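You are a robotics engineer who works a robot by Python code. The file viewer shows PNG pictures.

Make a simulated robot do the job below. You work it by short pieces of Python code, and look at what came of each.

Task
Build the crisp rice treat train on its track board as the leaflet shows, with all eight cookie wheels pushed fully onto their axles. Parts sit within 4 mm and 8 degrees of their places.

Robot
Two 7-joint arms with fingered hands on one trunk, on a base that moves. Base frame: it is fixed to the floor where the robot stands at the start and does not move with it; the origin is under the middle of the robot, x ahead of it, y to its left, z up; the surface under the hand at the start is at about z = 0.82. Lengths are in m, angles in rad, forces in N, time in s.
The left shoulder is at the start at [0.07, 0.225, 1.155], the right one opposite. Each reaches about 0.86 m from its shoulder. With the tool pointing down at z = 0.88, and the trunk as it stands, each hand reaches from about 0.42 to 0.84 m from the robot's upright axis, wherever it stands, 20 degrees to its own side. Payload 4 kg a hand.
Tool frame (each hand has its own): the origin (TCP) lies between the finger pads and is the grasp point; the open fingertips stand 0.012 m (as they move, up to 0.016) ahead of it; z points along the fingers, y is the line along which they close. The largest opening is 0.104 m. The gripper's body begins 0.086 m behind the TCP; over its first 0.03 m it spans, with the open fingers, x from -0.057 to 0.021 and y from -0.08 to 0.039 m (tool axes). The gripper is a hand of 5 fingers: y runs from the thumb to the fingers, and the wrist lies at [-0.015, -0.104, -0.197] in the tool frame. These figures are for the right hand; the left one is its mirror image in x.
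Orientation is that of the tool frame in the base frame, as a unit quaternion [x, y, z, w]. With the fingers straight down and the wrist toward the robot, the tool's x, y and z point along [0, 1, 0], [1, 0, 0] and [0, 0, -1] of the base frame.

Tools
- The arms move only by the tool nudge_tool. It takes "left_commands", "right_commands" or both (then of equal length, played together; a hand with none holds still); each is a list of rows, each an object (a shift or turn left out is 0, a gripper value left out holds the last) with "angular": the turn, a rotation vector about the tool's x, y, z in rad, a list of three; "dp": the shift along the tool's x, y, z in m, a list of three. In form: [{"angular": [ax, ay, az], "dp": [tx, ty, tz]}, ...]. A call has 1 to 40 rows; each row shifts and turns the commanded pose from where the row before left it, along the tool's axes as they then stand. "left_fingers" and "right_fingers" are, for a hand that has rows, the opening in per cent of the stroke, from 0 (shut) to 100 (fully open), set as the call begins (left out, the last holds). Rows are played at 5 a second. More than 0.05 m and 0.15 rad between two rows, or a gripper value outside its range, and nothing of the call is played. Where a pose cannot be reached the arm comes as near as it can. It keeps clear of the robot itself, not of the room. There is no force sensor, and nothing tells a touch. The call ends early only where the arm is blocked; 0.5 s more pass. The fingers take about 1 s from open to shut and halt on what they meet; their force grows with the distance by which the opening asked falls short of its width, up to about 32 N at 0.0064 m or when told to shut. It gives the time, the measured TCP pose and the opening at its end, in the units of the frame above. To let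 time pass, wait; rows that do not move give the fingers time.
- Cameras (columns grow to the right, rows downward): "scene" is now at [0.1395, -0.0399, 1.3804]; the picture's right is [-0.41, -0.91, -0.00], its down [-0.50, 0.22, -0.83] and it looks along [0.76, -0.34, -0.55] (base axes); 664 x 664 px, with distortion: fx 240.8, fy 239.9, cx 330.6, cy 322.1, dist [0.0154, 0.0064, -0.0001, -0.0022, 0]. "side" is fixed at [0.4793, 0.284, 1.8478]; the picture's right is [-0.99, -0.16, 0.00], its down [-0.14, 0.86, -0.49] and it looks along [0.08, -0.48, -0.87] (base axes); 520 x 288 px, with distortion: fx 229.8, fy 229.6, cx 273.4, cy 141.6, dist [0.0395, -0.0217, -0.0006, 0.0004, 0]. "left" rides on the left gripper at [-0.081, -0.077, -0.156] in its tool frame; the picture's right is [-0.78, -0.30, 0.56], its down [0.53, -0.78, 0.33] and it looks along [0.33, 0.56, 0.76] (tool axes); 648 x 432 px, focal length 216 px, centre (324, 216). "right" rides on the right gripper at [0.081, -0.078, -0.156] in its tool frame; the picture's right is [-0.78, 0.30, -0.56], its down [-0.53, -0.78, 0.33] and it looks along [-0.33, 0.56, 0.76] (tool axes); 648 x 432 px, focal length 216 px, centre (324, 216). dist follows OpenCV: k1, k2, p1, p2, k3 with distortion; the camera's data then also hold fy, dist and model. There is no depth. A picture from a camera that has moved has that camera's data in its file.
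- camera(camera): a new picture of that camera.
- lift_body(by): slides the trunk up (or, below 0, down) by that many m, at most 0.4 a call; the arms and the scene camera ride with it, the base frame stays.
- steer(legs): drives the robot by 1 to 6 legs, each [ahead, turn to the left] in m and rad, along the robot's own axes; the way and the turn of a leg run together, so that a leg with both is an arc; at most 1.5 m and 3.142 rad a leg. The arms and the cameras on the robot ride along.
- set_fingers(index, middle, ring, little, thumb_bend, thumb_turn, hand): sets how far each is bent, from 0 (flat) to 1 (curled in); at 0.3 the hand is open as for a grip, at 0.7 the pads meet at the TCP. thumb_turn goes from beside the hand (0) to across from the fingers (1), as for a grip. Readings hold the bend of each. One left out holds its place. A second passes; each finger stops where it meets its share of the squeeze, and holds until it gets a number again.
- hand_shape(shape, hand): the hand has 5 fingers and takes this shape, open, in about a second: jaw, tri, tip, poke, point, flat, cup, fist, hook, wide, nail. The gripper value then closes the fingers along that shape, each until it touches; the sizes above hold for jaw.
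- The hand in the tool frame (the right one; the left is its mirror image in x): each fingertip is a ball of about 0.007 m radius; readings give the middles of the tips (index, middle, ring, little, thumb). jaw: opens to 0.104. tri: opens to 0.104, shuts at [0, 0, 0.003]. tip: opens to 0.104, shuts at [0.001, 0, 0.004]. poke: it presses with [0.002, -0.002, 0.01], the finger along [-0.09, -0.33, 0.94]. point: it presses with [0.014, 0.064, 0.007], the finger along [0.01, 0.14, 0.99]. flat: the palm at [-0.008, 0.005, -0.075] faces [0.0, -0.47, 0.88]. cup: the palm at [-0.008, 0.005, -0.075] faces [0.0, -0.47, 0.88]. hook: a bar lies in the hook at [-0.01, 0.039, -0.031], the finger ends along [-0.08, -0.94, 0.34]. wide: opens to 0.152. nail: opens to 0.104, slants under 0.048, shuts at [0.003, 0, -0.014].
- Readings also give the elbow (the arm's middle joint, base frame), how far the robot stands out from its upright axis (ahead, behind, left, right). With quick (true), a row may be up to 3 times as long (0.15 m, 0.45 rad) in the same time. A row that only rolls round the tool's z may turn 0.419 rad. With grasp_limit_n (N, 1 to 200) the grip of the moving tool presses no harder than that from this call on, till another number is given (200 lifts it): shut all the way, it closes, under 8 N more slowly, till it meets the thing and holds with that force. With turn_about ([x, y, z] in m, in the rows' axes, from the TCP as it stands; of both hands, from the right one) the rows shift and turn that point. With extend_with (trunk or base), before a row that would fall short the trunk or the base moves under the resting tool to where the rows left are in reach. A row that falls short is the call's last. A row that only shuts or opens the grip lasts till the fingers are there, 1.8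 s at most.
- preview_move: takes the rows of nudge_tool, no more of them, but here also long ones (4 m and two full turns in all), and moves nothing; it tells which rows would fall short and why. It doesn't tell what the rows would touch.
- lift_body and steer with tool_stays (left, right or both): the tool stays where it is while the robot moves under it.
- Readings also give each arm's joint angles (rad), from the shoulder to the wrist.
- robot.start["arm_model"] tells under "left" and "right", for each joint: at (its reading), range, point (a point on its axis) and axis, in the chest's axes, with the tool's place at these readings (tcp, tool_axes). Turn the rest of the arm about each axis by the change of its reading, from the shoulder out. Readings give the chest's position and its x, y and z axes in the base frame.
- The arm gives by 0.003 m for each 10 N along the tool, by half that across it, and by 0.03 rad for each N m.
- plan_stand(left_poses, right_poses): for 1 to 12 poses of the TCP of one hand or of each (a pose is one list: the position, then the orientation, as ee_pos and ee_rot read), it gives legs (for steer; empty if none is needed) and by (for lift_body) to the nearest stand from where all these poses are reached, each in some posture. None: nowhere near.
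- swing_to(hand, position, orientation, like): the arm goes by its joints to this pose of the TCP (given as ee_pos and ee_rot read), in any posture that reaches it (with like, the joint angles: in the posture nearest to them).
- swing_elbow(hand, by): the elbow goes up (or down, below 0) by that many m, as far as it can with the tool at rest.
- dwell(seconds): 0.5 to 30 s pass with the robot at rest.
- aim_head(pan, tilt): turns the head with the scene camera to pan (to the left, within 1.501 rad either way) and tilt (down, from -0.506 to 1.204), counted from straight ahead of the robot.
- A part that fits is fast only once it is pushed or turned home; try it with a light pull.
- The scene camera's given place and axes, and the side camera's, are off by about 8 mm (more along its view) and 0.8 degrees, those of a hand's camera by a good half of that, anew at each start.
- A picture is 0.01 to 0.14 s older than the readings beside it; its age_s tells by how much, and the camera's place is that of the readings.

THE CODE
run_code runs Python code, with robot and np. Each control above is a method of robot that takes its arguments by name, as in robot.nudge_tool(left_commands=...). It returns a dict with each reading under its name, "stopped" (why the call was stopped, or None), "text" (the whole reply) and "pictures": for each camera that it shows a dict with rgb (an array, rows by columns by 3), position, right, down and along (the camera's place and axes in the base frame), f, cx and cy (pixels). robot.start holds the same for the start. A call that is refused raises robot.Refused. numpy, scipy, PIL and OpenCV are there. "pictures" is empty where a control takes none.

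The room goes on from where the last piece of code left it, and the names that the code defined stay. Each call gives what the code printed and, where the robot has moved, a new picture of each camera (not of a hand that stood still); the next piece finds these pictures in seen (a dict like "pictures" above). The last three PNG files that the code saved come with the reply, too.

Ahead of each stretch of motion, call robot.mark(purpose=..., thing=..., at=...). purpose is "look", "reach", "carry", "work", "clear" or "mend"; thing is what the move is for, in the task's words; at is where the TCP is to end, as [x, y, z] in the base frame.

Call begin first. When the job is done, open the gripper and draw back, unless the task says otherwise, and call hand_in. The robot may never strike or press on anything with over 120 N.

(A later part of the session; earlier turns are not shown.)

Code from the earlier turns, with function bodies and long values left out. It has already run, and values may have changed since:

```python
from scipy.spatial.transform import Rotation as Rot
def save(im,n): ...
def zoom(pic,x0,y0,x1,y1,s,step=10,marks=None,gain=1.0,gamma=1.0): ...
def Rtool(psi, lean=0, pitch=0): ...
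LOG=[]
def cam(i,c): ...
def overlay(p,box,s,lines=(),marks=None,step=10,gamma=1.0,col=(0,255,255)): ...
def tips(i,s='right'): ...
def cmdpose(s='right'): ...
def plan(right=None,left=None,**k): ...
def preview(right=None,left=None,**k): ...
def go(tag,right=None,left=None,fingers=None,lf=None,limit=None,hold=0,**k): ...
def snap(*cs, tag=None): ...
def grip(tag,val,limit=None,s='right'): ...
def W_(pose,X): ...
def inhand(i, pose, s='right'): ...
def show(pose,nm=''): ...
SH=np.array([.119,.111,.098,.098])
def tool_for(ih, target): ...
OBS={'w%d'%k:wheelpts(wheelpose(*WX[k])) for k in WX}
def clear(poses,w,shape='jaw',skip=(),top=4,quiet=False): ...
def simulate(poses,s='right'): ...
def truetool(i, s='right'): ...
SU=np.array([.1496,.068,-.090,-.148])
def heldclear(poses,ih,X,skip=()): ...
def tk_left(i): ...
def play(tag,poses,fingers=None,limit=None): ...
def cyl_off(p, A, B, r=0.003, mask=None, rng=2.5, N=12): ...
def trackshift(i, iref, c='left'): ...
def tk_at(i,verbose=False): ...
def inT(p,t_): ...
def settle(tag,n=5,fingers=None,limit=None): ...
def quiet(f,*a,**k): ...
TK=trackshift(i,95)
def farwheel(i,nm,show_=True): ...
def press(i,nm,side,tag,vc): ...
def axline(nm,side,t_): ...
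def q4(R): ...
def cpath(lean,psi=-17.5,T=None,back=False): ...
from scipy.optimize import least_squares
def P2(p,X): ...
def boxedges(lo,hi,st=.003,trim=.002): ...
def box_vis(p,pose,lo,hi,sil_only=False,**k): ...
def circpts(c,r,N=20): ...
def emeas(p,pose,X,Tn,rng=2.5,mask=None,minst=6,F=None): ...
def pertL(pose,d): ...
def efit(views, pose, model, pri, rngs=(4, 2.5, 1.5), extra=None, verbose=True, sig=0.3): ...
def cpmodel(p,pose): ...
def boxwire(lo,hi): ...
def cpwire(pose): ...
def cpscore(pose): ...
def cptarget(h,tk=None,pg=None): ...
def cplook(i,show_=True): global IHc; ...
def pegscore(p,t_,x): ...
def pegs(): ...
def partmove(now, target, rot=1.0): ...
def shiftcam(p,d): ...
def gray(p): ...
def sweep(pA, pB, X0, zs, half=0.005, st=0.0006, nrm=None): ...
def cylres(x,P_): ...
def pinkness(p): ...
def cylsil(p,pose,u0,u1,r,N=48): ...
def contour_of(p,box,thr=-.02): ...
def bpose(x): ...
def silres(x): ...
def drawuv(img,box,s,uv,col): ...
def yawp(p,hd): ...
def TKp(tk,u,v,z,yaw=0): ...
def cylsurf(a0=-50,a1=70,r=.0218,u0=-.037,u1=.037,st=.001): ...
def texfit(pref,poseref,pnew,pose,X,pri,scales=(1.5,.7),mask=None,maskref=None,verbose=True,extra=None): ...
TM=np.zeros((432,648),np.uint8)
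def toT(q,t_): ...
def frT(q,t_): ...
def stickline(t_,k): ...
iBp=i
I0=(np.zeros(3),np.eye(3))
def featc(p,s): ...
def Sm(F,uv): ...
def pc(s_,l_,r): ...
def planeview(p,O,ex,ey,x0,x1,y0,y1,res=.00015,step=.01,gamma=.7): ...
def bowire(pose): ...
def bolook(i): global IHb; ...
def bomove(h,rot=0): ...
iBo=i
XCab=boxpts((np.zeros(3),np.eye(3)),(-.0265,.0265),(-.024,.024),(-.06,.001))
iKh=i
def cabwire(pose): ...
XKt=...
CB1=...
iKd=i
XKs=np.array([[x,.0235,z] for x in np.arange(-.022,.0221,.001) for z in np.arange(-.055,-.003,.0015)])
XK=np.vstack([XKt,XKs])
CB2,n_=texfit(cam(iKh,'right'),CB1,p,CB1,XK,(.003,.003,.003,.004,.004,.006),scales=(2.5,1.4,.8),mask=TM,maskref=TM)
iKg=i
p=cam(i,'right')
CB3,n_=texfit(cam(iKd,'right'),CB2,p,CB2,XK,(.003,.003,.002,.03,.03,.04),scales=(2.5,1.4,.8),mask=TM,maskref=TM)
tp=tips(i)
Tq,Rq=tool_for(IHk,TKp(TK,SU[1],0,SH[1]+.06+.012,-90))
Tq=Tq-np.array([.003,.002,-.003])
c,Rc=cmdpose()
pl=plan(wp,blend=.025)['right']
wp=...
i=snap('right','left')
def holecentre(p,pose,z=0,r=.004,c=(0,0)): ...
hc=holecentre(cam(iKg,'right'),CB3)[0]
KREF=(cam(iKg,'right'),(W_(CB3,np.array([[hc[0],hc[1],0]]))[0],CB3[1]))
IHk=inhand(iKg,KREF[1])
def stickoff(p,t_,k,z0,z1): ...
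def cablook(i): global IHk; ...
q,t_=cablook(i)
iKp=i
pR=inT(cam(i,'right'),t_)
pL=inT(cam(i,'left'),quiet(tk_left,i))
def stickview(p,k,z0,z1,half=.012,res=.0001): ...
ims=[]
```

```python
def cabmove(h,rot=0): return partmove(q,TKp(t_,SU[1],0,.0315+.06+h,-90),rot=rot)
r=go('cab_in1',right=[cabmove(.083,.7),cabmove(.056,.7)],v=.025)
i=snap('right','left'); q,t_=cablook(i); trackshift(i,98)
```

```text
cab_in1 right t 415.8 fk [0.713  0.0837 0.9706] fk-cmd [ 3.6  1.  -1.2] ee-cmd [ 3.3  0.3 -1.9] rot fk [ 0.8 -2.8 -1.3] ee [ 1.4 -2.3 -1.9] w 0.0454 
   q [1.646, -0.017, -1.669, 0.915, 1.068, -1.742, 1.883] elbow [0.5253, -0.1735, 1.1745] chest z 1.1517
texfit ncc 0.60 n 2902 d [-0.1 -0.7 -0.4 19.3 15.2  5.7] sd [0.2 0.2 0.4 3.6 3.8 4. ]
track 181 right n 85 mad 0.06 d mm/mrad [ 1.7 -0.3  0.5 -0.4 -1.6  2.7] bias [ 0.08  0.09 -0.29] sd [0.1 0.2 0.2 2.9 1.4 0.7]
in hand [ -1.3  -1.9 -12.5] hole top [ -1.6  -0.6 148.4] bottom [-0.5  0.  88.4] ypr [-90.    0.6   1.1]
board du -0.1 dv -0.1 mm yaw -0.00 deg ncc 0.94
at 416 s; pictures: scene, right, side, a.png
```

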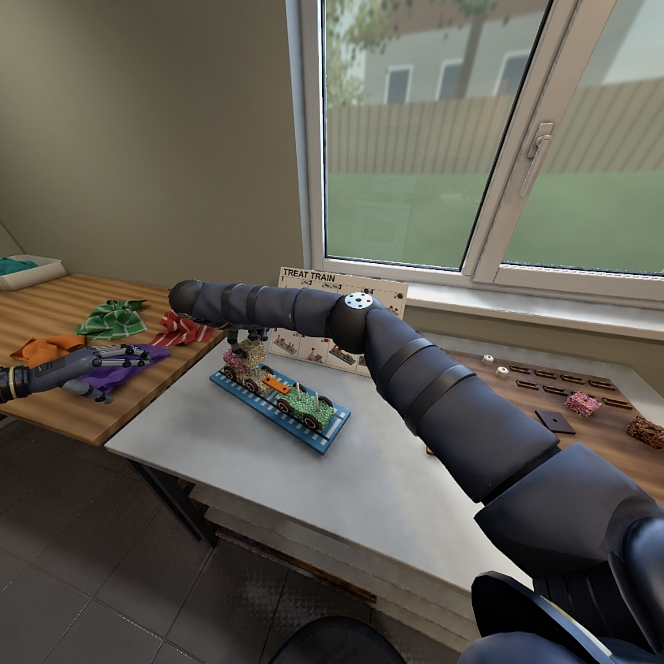

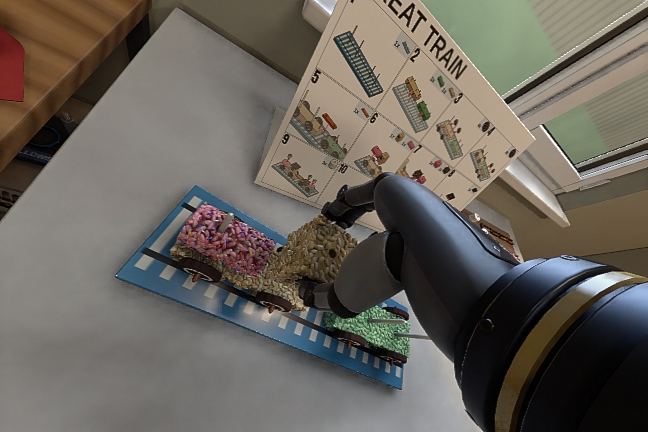

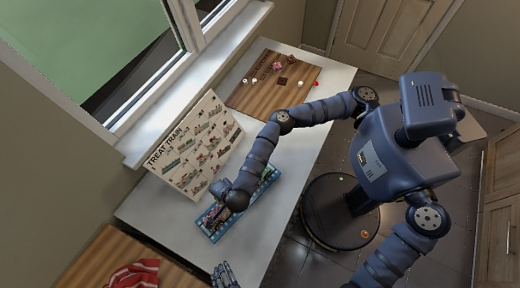

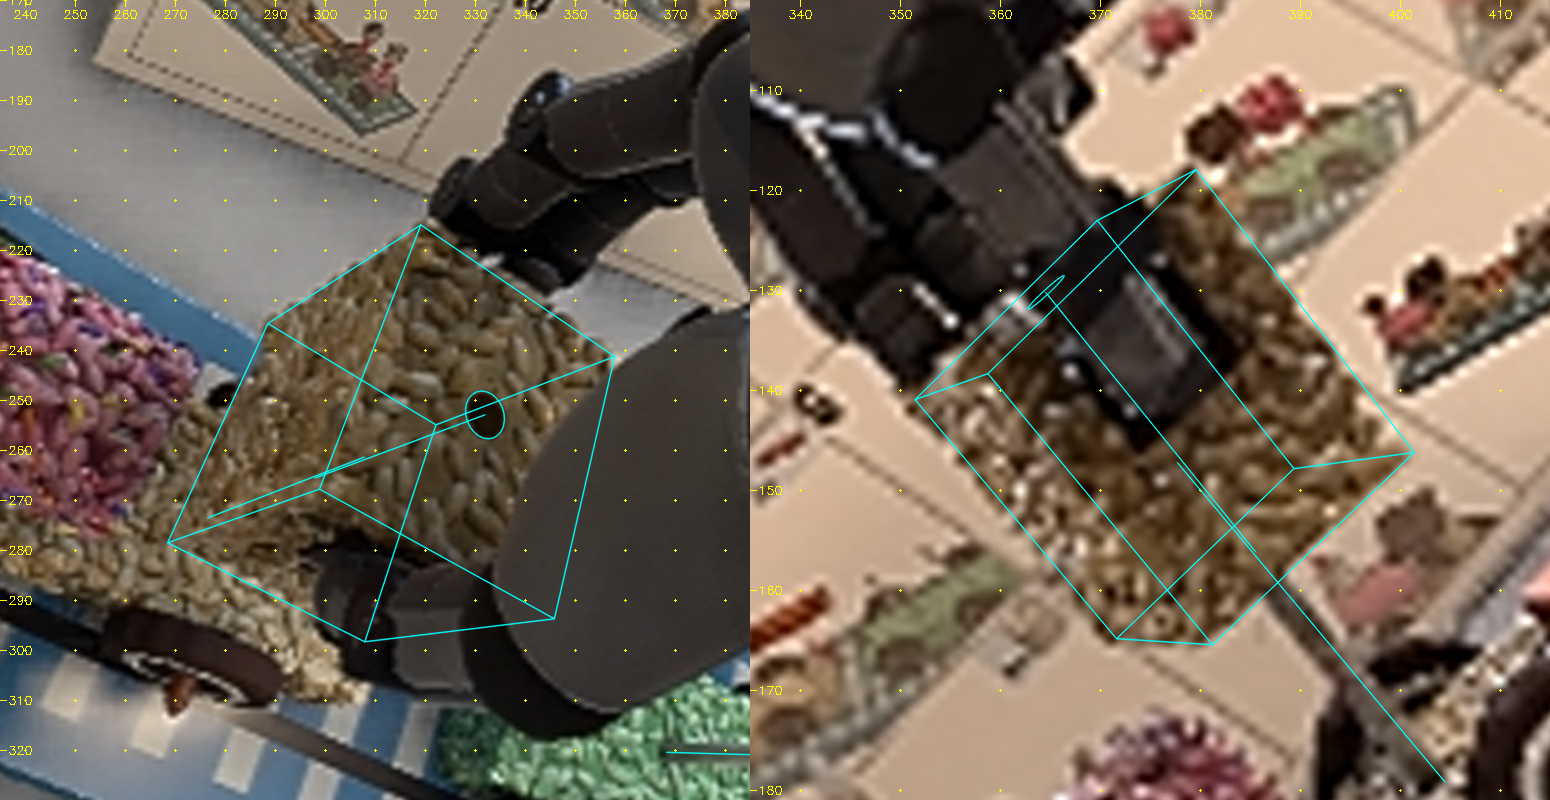

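```python
def cabmove(h,rot=0,dv=-.0009,du=-.0003):
    # place the cab's mid height, which is the best measured point
    m=(W_(q,np.array([[0,0,-.03]]))[0],q[1]); return partmove(m,TKp(t_,SU[1]+du,dv,.0315+.03+h,-90),rot=rot)
r=go('cab_in2',right=[cabmove(.02,.3),cabmove(.009,.3)],v=.03)
i=snap('right','left'); q,t_=cablook(i); trackshift(i,98)
```

```text
cab_in2 right t 418.3 fk [0.7134 0.0868 0.9276] fk-cmd [4.4 3.1 3.7] ee-cmd [3.9 1.8 2.6] rot fk [ 3.  -5.8 -1.1] ee [ 0.1 -4.7 -2. ] w 0.0454 
   q [1.571, -0.035, -1.686, 0.883, 1.021, -1.693, 1.904] elbow [0.5227, -0.1674, 1.1457] chest z 1.1509
texfit ncc 0.47 n 2894 d [ -0.4   1.8   0.1  42.9 -68.9  20.4] sd [0.2 0.2 0.4 3.7 3.2 4. ]
track 182 right n 99 mad 0.06 d mm/mrad [ 2.6  0.8  0.4 -0.9 -2.7  2. ] bias [ 0.16  0.05 -0.32] sd [0.1 0.1 0.2 2.8 1.1 0.6]
in hand [  0.5  -2.3 -12.6] hole top [  2.2   0.1 105.5] bottom [ 5.7 -3.5 45.7] ypr [-88.9  -3.6   3.3]
board du 0.6 dv 0.3 mm yaw 0.05 deg ncc 0.94
at 418 s; pictures: scene, right, side, a.png
```

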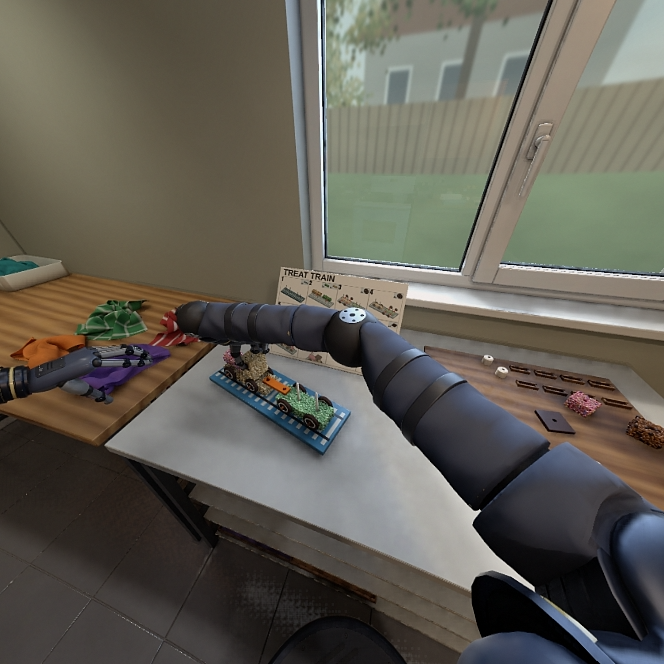

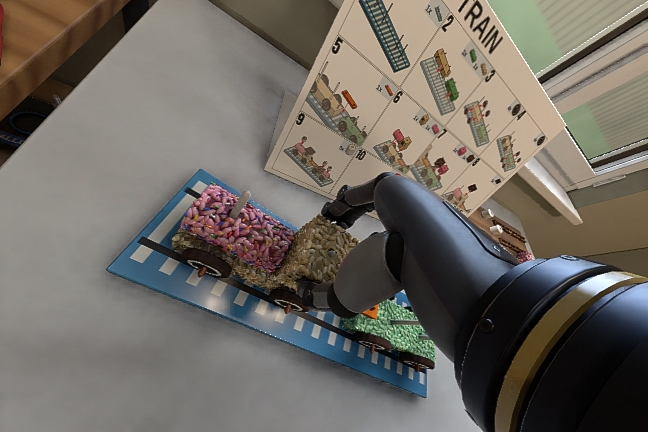

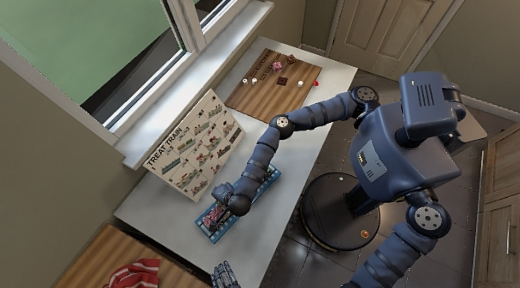

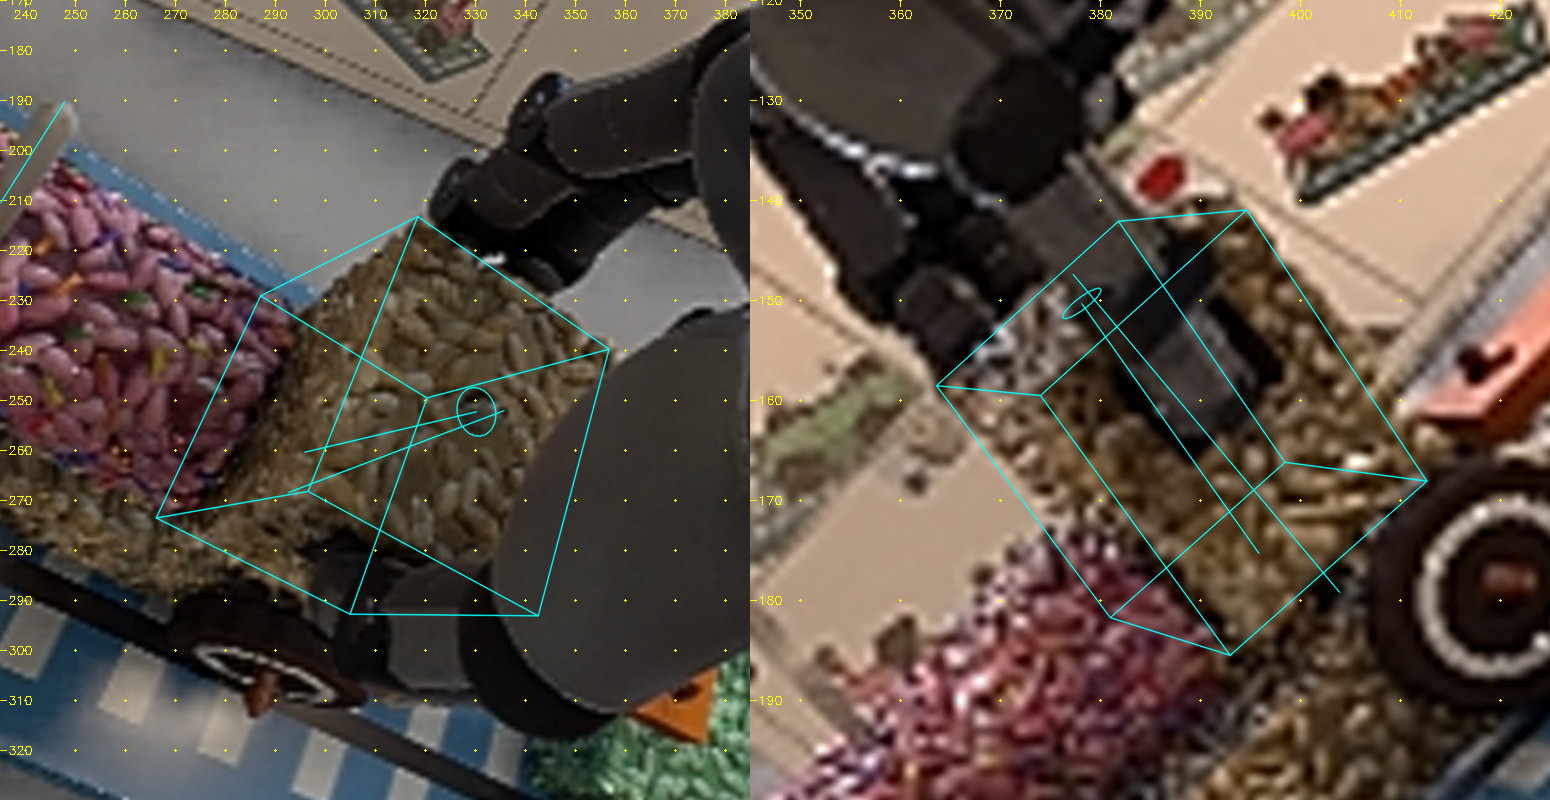

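```python
iKb=i
p=cam(i,'right'); tl=truetool(i); IHk=inhand(iKg,KREF[1])
XKs2=XKs[XKs[:,2]>-.022]; XK2=np.vstack([XKt,XKs2])
for k in (iKp,181,iKb):
    tl=truetool(k); tk_=tk_at(k)
    qq,n_=texfit(*KREF,cam(k,'right'),(tl[0]+tl[1]@IHk[0],tl[1]@IHk[1]),XKt,(.002,.002,.0007,.01,.01,.02),scales=(1.4,.8),mask=TM,maskref=TM)
    ql=toT(qq,tk_); print(k,'top',np.round((ql[0]-[SU[1],0,0])*1e3,1),'ypr',np.round(Rot.from_matrix(ql[1]).as_euler('ZYX',degrees=True),1),'in hand',np.round(inhand(k,qq)[0]*1e3,1),'tips',np.round(((tips(k)-tk_[0])@tk_[1]-[SU[1],0,0])[[0,1,4]]*1e3,1).tolist())
pR=inT(p,t_); pL=inT(cam(i,'left'),quiet(tk_left,i))
save(np.hstack([zoom(p,255,255,325,325,12,gamma=.6),zoom(pL,380,150,450,220,12,gamma=.6)]),'a.png')
# rear engine wheels from the last clear top views
ims=[]
for k in (iBo,iBp,162,157):
    pk=inT(cam(k,'right'),tk_at(k)); ims.append(planeview(pk,(0,0,.0455),(0,-1,0),(1,0,0),-.045,.045,.025,.09,res=.00012,step=.005)); print(k,np.round(pk['position'],3))
save(np.vstack([np.hstack(ims[:2]),np.hstack(ims[2:])]),'b.png')
```

```text
texfit ncc 0.82 n 1328 d [-0.3  0.7 -0.1 -1.   4.9  2.5] sd [0.3 0.2 0.4 7.4 7.  5.2]
180 top [ -0.    0.9 182.3] ypr [-89.9   0.4  -0.3] in hand [ -0.6  -1.7 -12.9] tips [[10.0, -31.5, 166.0], [-8.4, -31.1, 166.2], [-0.1, 30.9, 166.3]]
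texfit ncc 0.81 n 1328 d [-0.4 -0.  -0.5  9.5 13.2  8.7] sd [0.3 0.2 0.4 7.5 7.1 5.2]
181 top [ -1.6  -0.7 148.3] ypr [-89.4   0.8   1.1] in hand [ -1.3  -1.8 -12.4] tips [[8.3, -31.5, 131.9], [-10.1, -32.1, 132.2], [-0.8, 29.3, 132.8]]
texfit ncc 0.75 n 1328 d [ -1.2   1.9   0.4 -16.2  -6.9  -2.2] sd [0.3 0.2 0.4 7.6 7.2 4.9]
182 top [  2.3   0.5 106.2] ypr [-90.   -0.6  -0.5] in hand [  0.6  -2.6 -13.3] tips [[10.3, -31.2, 89.0], [-8.1, -31.9, 89.3], [2.8, 30.6, 90.0]]
175 [0.06  0.083 0.301]
168 [0.054 0.083 0.313]
162 [-0.089  0.081  0.285]
157 [-0.094  0.072  0.245]
at 418 s; pictures: a.png, b.png
```

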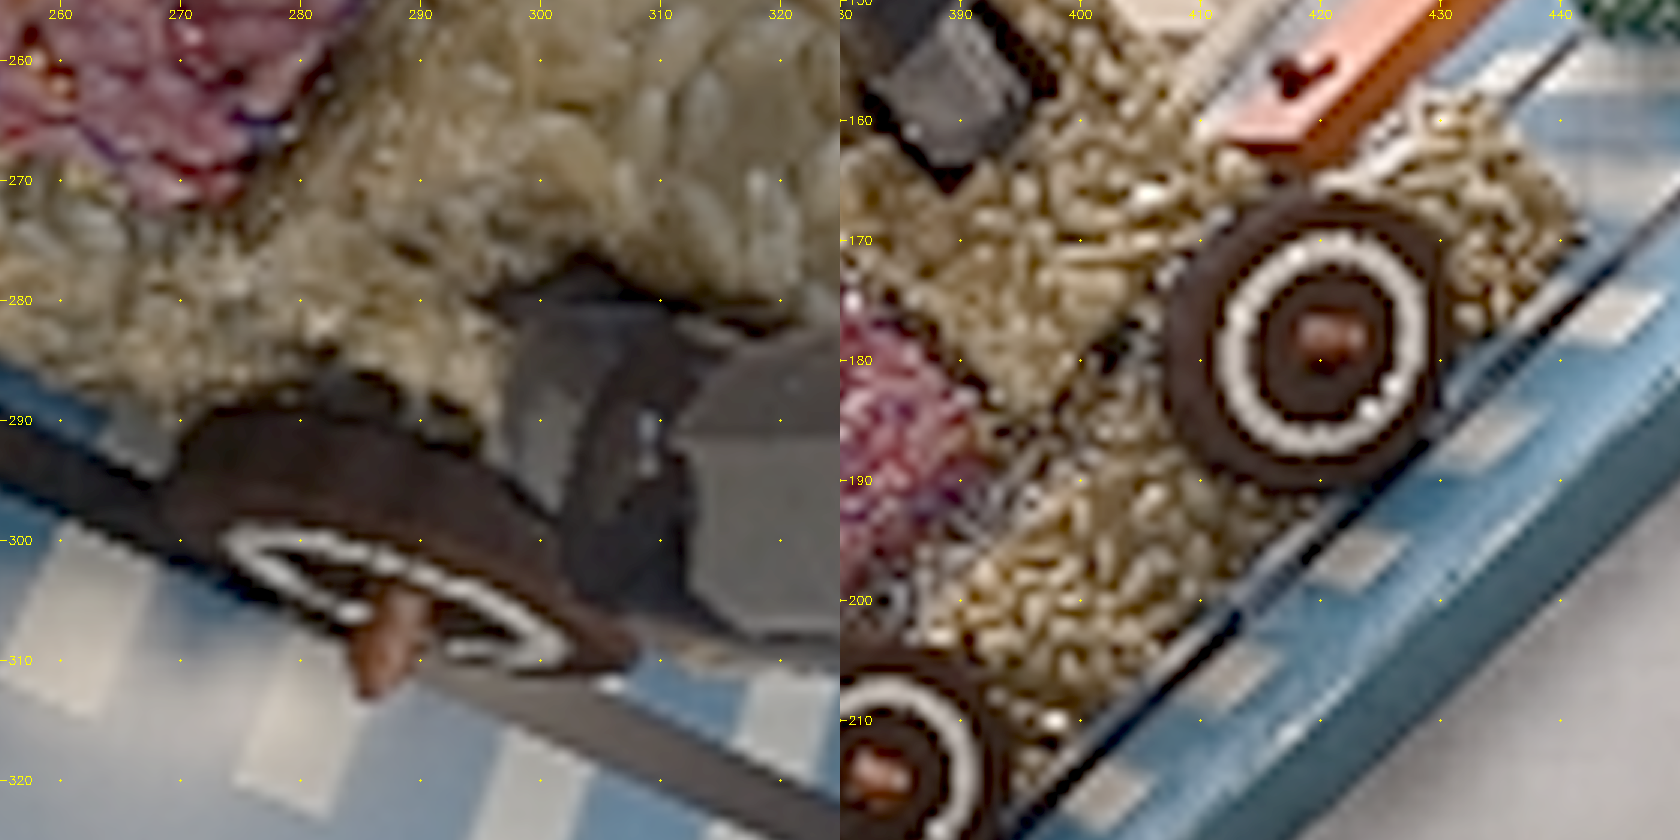

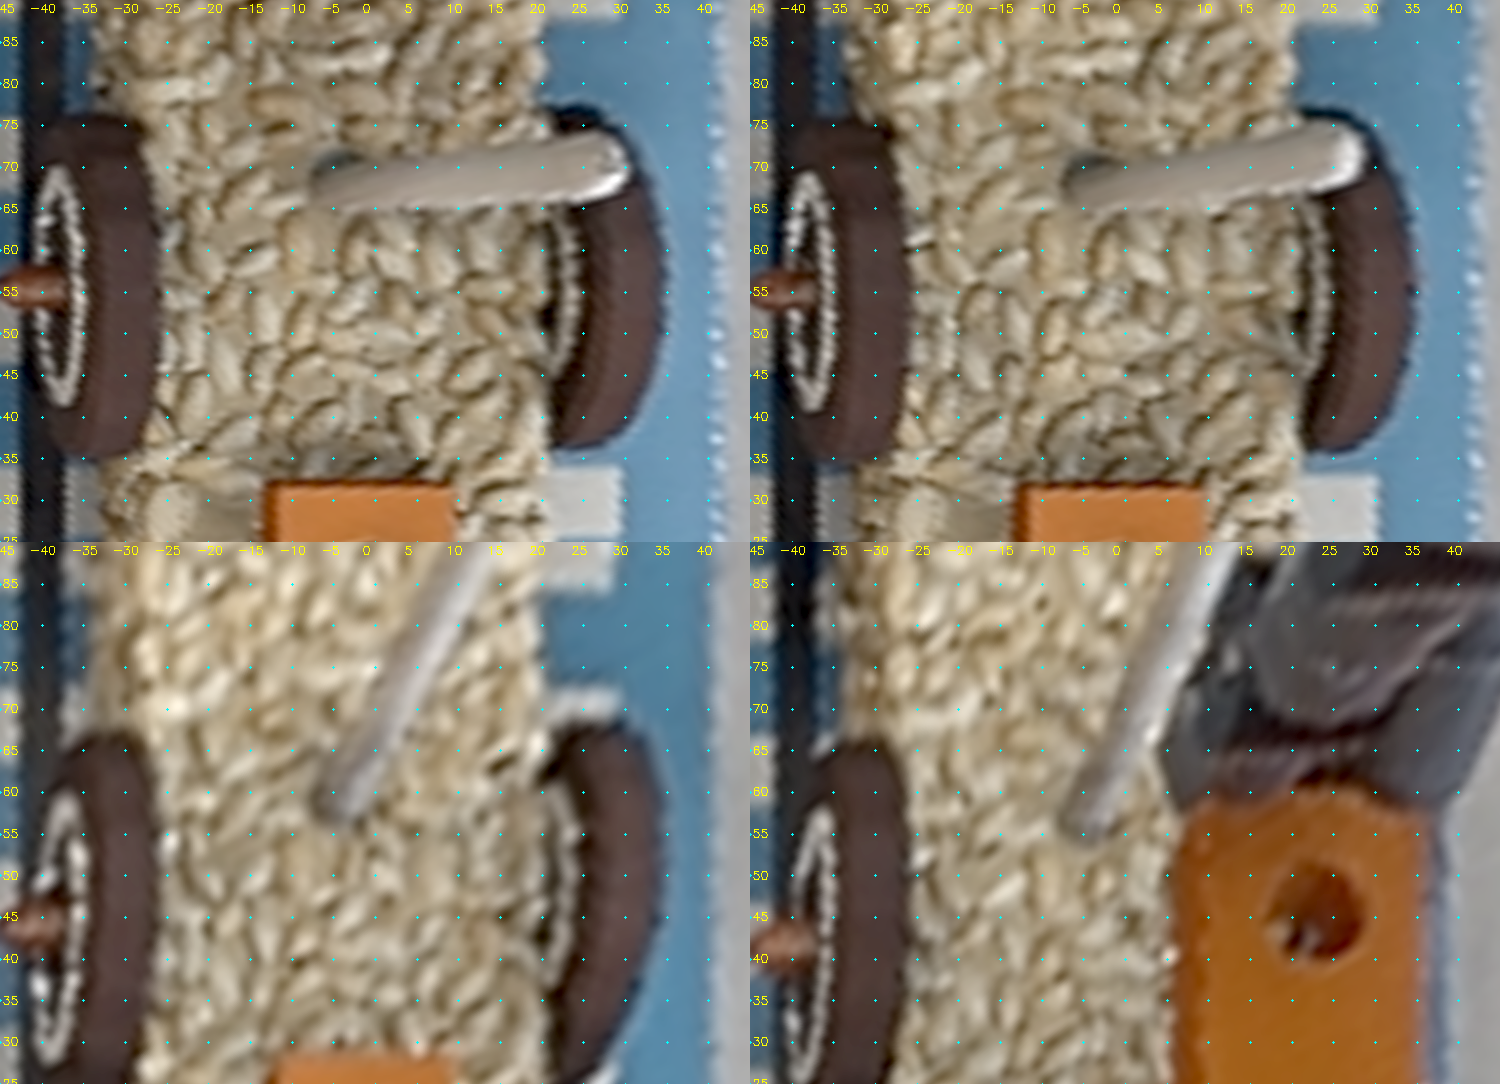

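```python
print(np.round(pR['position'],3))
ims=[planeview(pR,(0,0,.0458),(0,-1,0),(1,0,0),-.05,0,.03,.105,res=.0001,step=.005,gamma=.55)]
pk=inT(cam(181,'right'),tk_at(181)); ims.append(planeview(pk,(0,0,.0458),(0,-1,0),(1,0,0),-.05,0,.03,.105,res=.0001,step=.005,gamma=.55))
ims.append(planeview(pk,(0,0,.0884),(0,-1,0),(1,0,0),-.05,0,.03,.105,res=.0001,step=.005,gamma=.55))
save(np.hstack(ims),'a.png')
pk=inT(cam(181,'left'),quiet(tk_left,181))
save(np.hstack([planeview(x,(0,.03,0),(-1,0,0),(0,0,1),-.11,-.02,-.005,.075,res=.00012,step=.005,gamma=.6) for x in (pk,pL)]),'b.png')
```

```text
[0.148 0.079 0.249]
at 418 s; pictures: a.png, b.png
```

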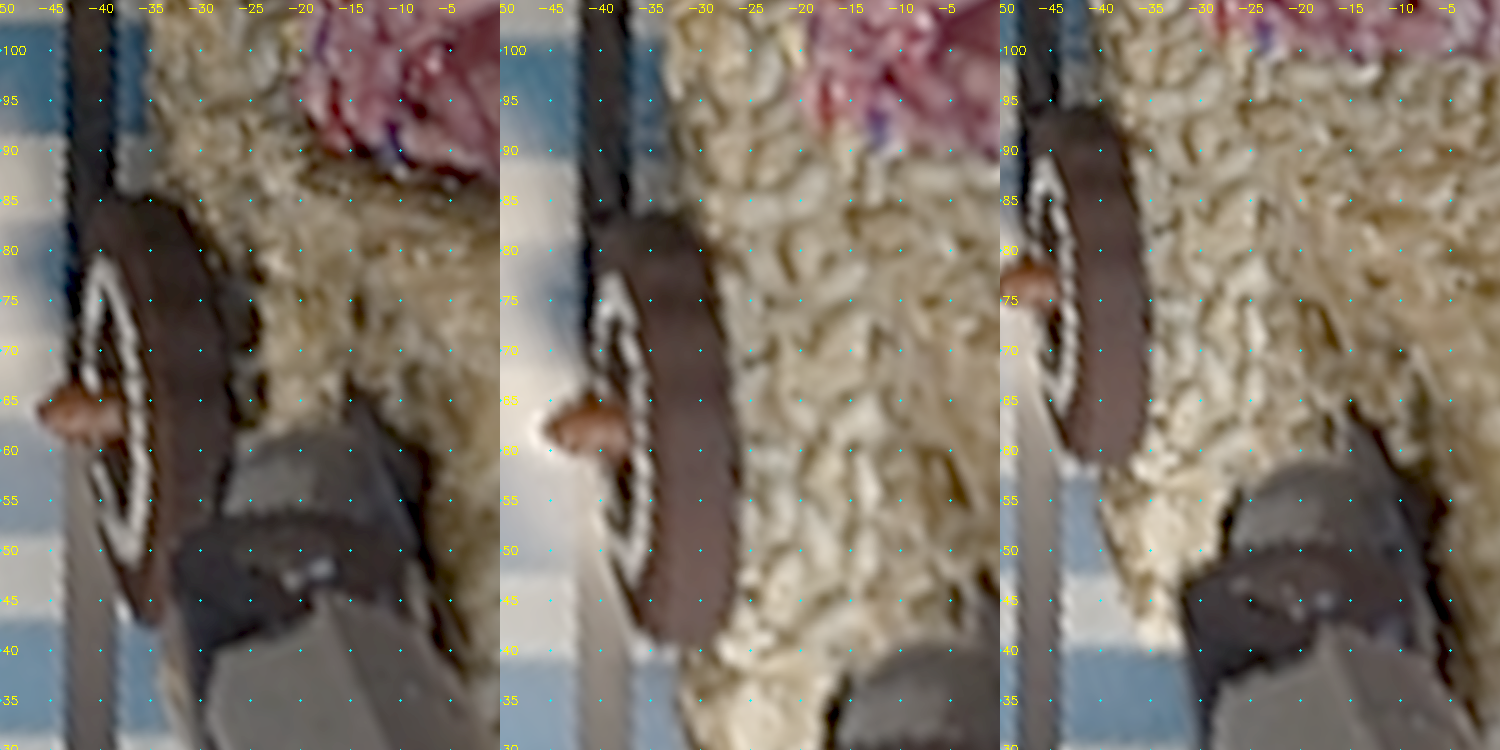

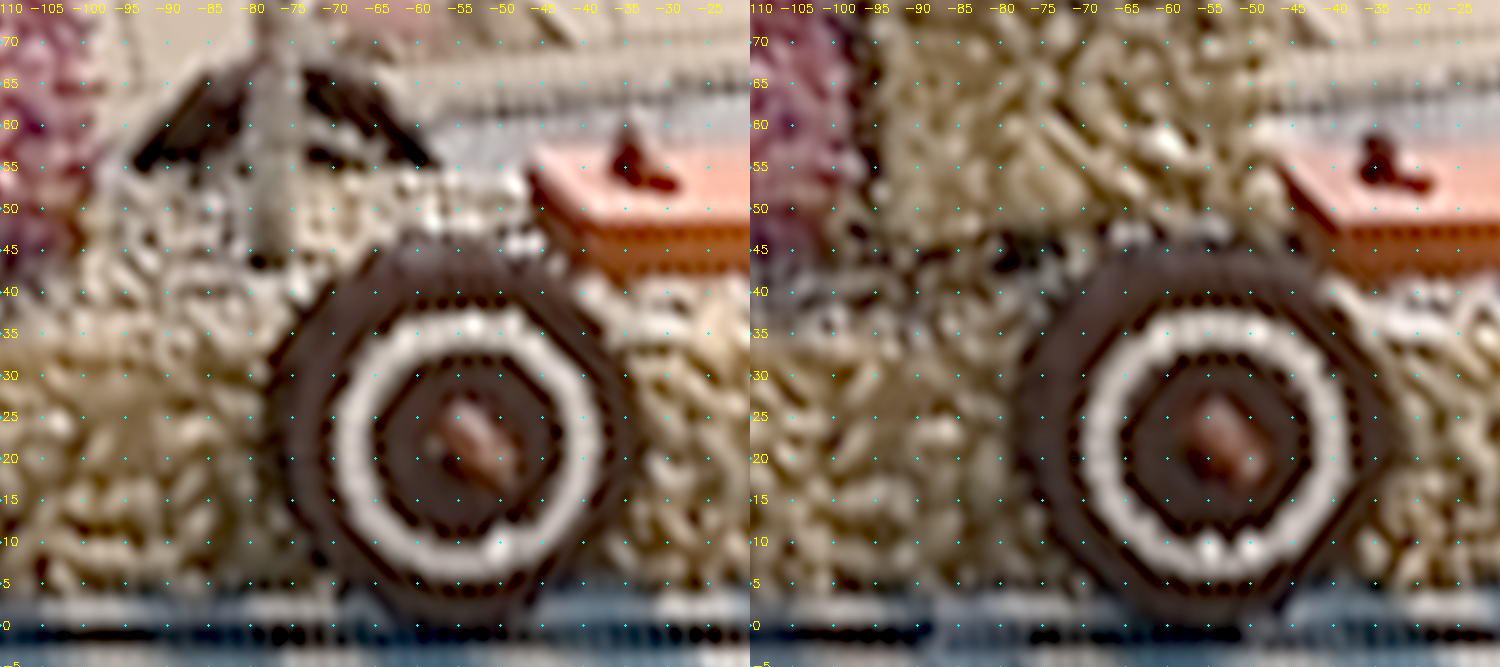

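```python
robot.mark(purpose='mend',thing='tan cab (caught on the rear far wheel)',at=[float(x) for x in tool_for(IHk,TKp(TK,SU[1],0,.092,-90))[0]])
c,Rc=cmdpose()
d1=TK[1]@np.array([0,0,.005]); d2=TK[1]@np.array([0,.0016,.0072])
r=play('cab_ease',[(c+d1*.6,Rc),(c+d1,Rc),(c+d2,Rc),(c+d2,Rc)])
i=snap('right','left')
def cabtop(k):
    tl=truetool(k); tk_=tk_at(k,True)
    qq,n_=texfit(*KREF,cam(k,'right'),(tl[0]+tl[1]@IHk[0],tl[1]@IHk[1]),XKt,(.002,.002,.0007,.01,.01,.02),scales=(1.4,.8),mask=TM,maskref=TM)
    ql=toT(qq,tk_); print(k,'top',np.round((ql[0]-[SU[1],0,0])*1e3,1),'ypr',np.round(Rot.from_matrix(ql[1]).as_euler('ZYX',degrees=True),1),'in hand',np.round(inhand(k,qq)[0]*1e3,1))
    pk=inT(cam(k,'right'),tk_); pl=inT(cam(k,'left'),quiet(tk_left,k))
    a=planeview(pk,(0,0,.0458),(0,-1,0),(1,0,0),-.05,0,.03,.105,res=.0001,step=.005,gamma=.55); b=planeview(pl,(0,.03,0),(-1,0,0),(0,0,1),-.11,-.02,.015,.105,res=.00012,step=.005,gamma=.6)
    h=min(len(a),len(b)); save(np.hstack([a[:h],b[:h]]),'a.png')
    return qq,tk_
q,t_=cabtop(i); trackshift(i,98)
```

```text
cab_ease right t 419.8 fk [0.7117 0.0848 0.9283] fk-cmd [ 2.6  1.3 -2.8] ee-cmd [ 2.2  0.6 -1.8] rot fk [ 0.3  1.2 -2. ] ee [ 0.8  2.5 -1.7] w 0.0453 
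   q [1.574, -0.031, -1.681, 0.895, 1.025, -1.705, 1.906] elbow [0.5243, -0.1661, 1.1482] chest z 1.1505
track 183 right n 98 mad 0.06 d mm/mrad [ 1.1  0.3 -1.  -1.1 -1.9  1.6] bias [ 0.15  0.05 -0.32] sd [0.1 0.1 0.2 2.8 1.1 0.6]
texfit ncc 0.73 n 1328 d [-0.9  0.7 -0.   1.8  7.3  9.3] sd [0.3 0.2 0.4 7.4 7.2 5.1]
183 top [ -0.1   0.9 108. ] ypr [-89.4   0.5   0.2] in hand [ -0.6  -2.3 -12.9]
board du -0.0 dv 0.2 mm yaw 0.01 deg ncc 0.95
at 420 s; pictures: scene, side, a.png
```

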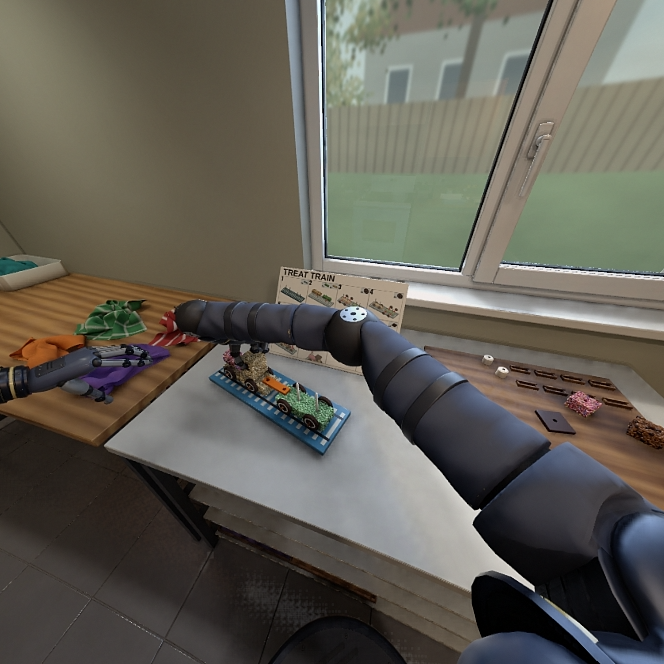

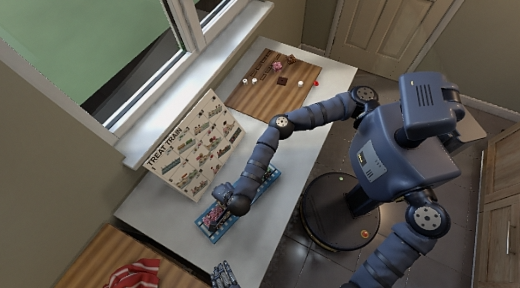

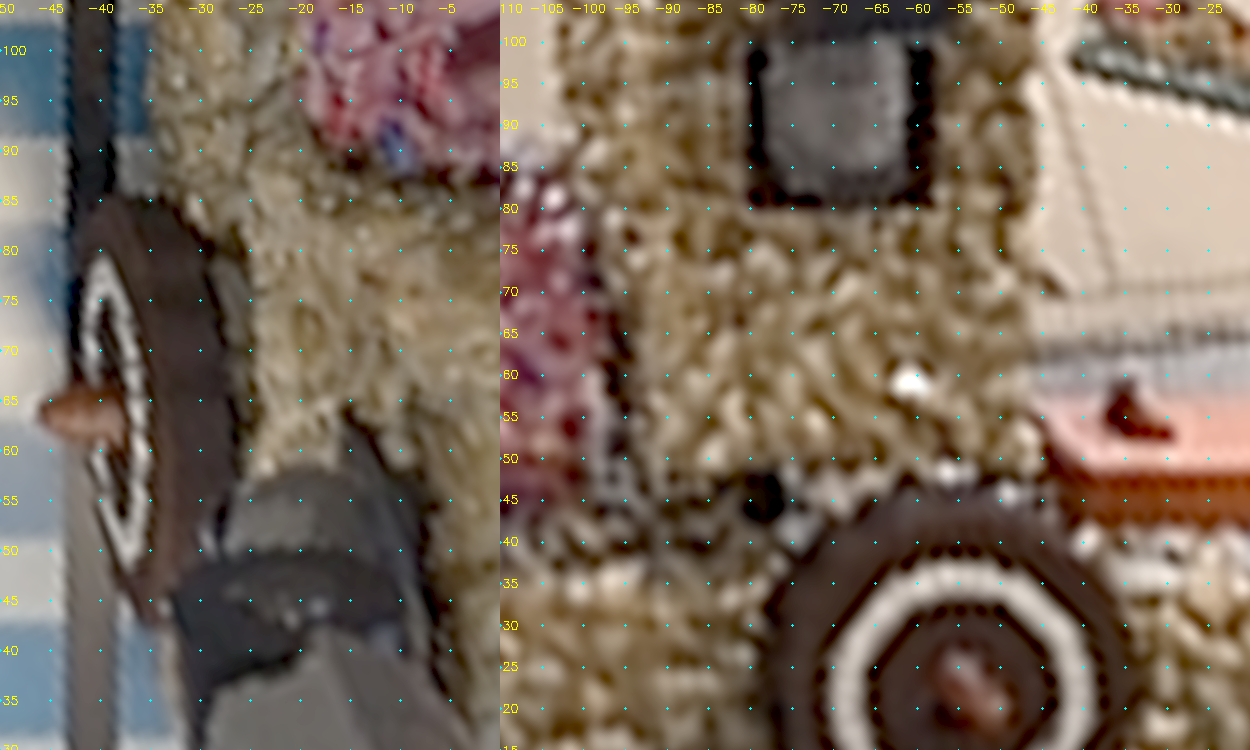

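```python
c,Rc=cmdpose()
r=play('cab_in3',[(c+[0,0,-z],Rc) for z in (.002,.004,.0062)])
i=snap('right','left'); q,t_=cabtop(i)
```

```text
cab_in3 right t 420.7 fk [0.712  0.0851 0.9277] fk-cmd [3.6 2.2 2.8] ee-cmd [2.9 1.2 2.9] rot fk [ 1.7 -2.2 -2.6] ee [ 0.9 -2.  -4.6] w 0.0454 
   q [1.569, -0.035, -1.681, 0.887, 1.019, -1.7, 1.906] elbow [0.521, -0.1655, 1.1496] chest z 1.1516
track 184 right n 96 mad 0.07 d mm/mrad [ 0.9 -0.1  0.2 -1.2 -2.3  2.3] bias [ 0.15  0.08 -0.31] sd [0.1 0.2 0.2 2.8 1.1 0.7]
texfit ncc 0.72 n 1328 d [ 0.1  0.9  0.1 -2.6  9.9 15. ] sd [0.3 0.2 0.5 7.5 7.  5.1]
184 top [  0.7   0.3 106.2] ypr [-89.1   0.5   0.1] in hand [ -0.4  -1.4 -13.1]
at 421 s; pictures: scene, side, a.png
```

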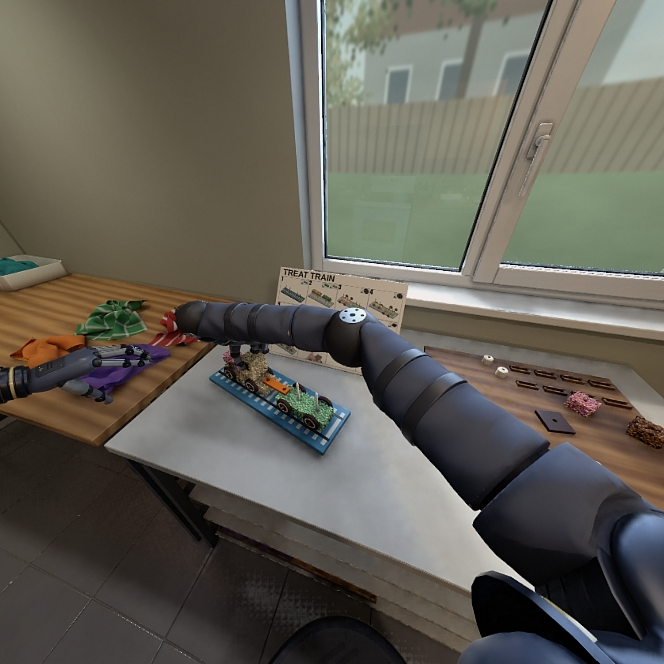

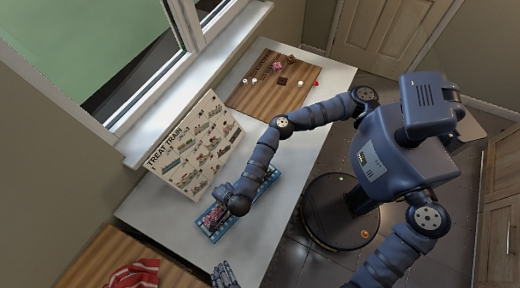

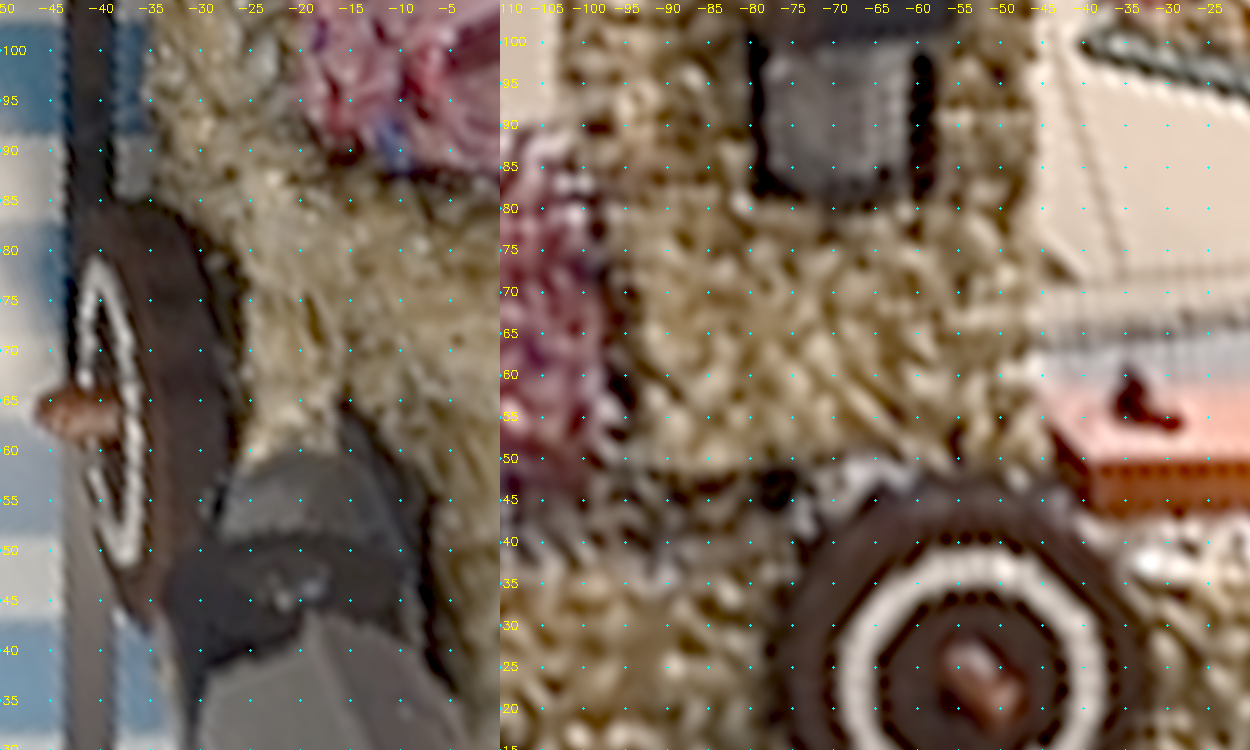

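```python
for k in list(range(5,36))+[iKg,179,180,183,184]:
    r_=LOG[k]
    try:
        ft=np.array(r_['right_fingertips']); w=[v for kk,v in r_.items() if kk.startswith('right') and ('width' in kk or 'open' in kk)]
        print(k,r_.get('tag'),w,np.round(ft[[0,1,4],1]*1e3,1),np.round(((ft[0,1]+ft[1,1])/2-ft[4,1])*1e3,1))
    except Exception as e: print(k,e)
p=cam(iKh,'right'); save(np.hstack([zoom(p,20,10,190,170,6),zoom(cam(iKd,'right'),0,0,170,160,6)]),'a.png')
p=cam(iKb,'right'); save(zoom(p,280,110,480,220,8),'b.png')
```

```text
5 snap [0.0754] [ 43.2  43.5 -43.5] 86.8
6 dwell [0.0754] [ 43.2  43.5 -43.5] 86.8
7 snap [0.0754] [ 43.2  43.5 -43.5] 86.8
8 g_down [0.0754] [ 43.2  43.5 -43.5] 86.8
9 g_close [0.0461] [ 28.5  28.4 -32.7] 61.2
10 g_lift [0.0442] [ 28.3  26.8 -34.8] 62.4
11 turn3 [0.0448] [ 28.3  28.5 -34.4] 62.8
12 g_carry [0.0445] [ 28.3  25.9 -34.4] 61.5
13 g_enter [0.0447] [ 28.3  25.9 -34.4] 61.5
14 g_lower [0.0445] [ 28.3  25.9 -35.3] 62.4
15 g_open [0.071] [ 40.6  40.9 -42.6] 83.4
16 e_hover [0.0711] [ 40.6  40.9 -42.6] 83.4
17 shape tri [0.0942] [ 57.5  58.1 -59. ] 116.8
18 e_down [0.0649] [ 39.   40.3 -39. ] 78.6
19 e_close [0.0422] [ 30.4  30.3 -31.2] 61.6
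20 e_lift [0.0413] [ 29.1  28.7 -31.2] 60.1
21 dwell [0.0413] [ 29.1  28.7 -31.2] 60.1
22 e_carry [0.0407] [ 29.1  28.7 -32.3] 61.2
23 e_align [0.0402] [ 29.1  28.9 -30.8] 59.8
24 e_enter [0.0402] [ 29.1  28.9 -32.2] 61.2
25 e_lower1 [0.0399] [ 29.   28.7 -32.2] 61.0
26 e_lower2 [0.0397] [ 29.   28.7 -31.8] 60.6
27 e_open [0.0643] [ 39.3  38.4 -39.6] 78.4
28 w4_hover [0.0643] [ 39.3  38.4 -39.6] 78.4
29 shape tip [0.0971] [ 58.   -2.8 -59.4] 87.0
30 w4_down [0.0548] [ 34.1  -3.9 -35.3] 50.4
31 w4_close [0.037] [ 25.   -4.5 -27.1] 37.4
32 w4_lift [0.0371] [ 25.   -3.  -27.1] 38.1
33 w4_carry [0.0363] [ 25.   -3.  -26.5] 37.5
34 w4_align [0.0366] [ 25.5  -3.  -26.9] 38.2
35 w4_on [0.0365] [ 25.5  -3.  -26.9] 38.2
179 cab_grip2 [0.0454] [ 30.5  30.1 -31.9] 62.2
179 cab_grip2 [0.0454] [ 30.5  30.1 -31.9] 62.2
180 cab_carry [0.0454] [ 30.5  30.1 -31.9] 62.2
183 cab_ease [0.0453] [ 28.8  29.5 -31.9] 61.0
184 cab_in3 [0.0454] [ 28.8  29.5 -31.9] 61.0
at 421 s; pictures: b.png
```

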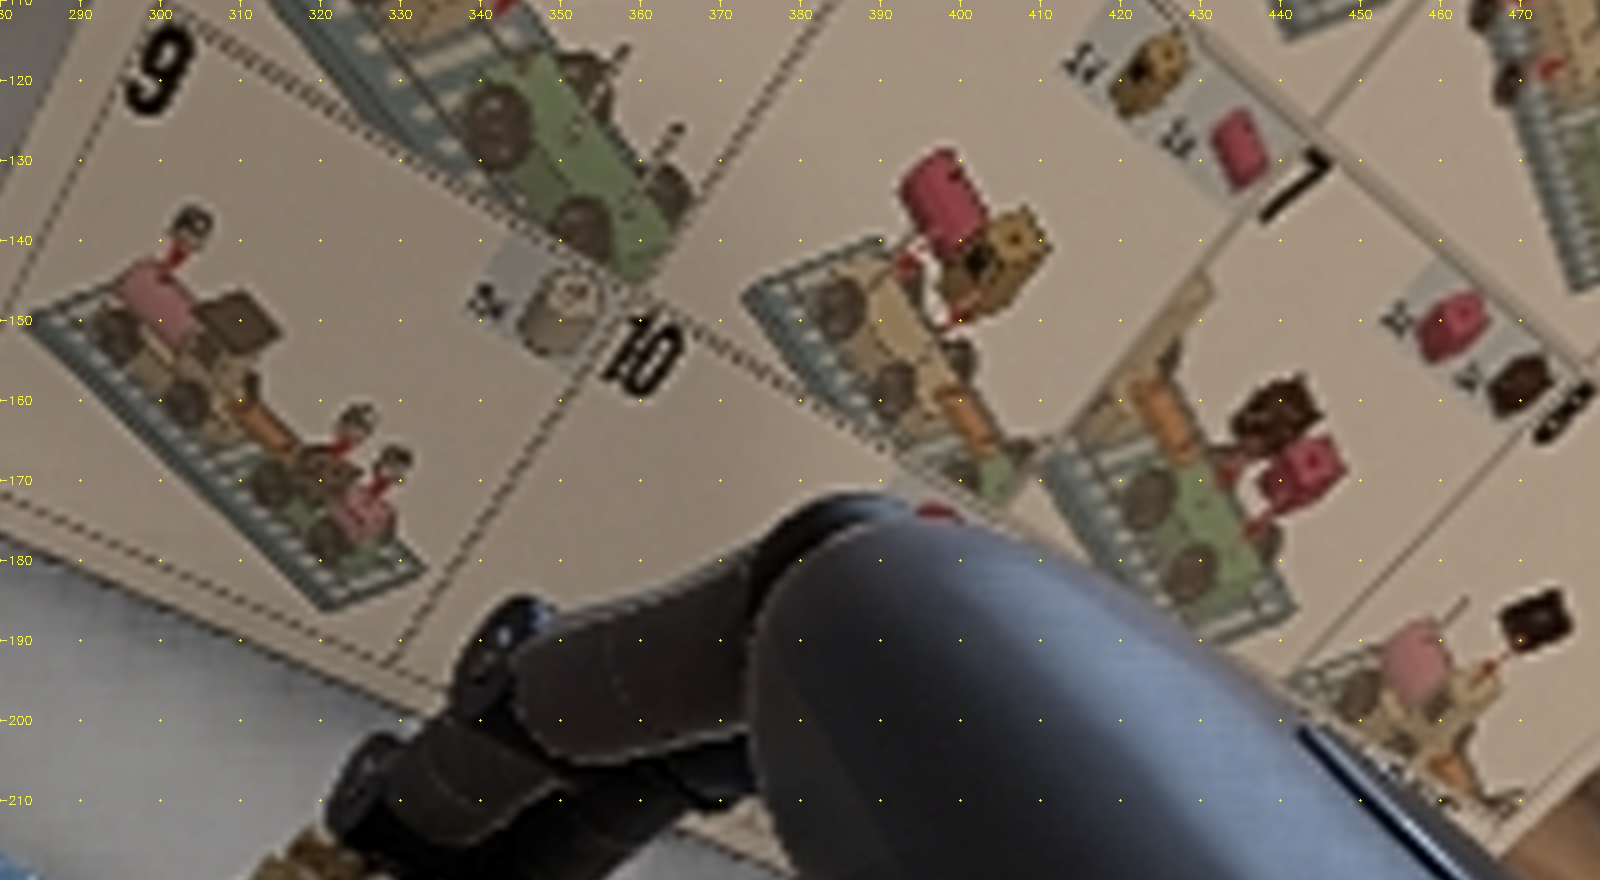

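```python
c,Rc=cmdpose()
ps=[(c+TK[1]@np.array([0,dv,dz]),Rc) for dv,dz in ((0,.0015),(-.0003,.002),(-.0006,.002),(-.0009,.0018),(-.0012,.0016),(-.0015,.0014),(-.0015,.0014))]
r=play('cab_slide',ps)
i=snap('right','left'); q,t_=cabtop(i); trackshift(i,98)
```

```text
cab_slide right t 422.1 fk [0.7124 0.0847 0.9279] fk-cmd [2.9 2.5 1.6] ee-cmd [3.6 2.1 1.6] rot fk [ 3.6  2.6 -3.6] ee [ 3.5  1.7 -1.9] w 0.0454 
   q [1.569, -0.033, -1.677, 0.885, 1.021, -1.7, 1.902] elbow [0.5228, -0.1679, 1.1475] chest z 1.1514
track 185 right n 102 mad 0.06 d mm/mrad [ 0.8  0.5  0.4 -0.7 -2.2  0.8] bias [ 0.16  0.06 -0.3 ] sd [0.1 0.1 0.2 2.8 1.  0.6]
texfit ncc 0.74 n 1328 d [ 0.1  0.8 -0.  -3.4  9.9 17.4] sd [0.3 0.2 0.4 7.5 7.  5.1]
185 top [  0.8  -0.8 106.1] ypr [-88.9   0.8   0. ] in hand [ -0.4  -1.3 -12.9]
board du 0.3 dv 0.3 mm yaw 0.04 deg ncc 0.94
at 422 s; pictures: scene, side, a.png
```

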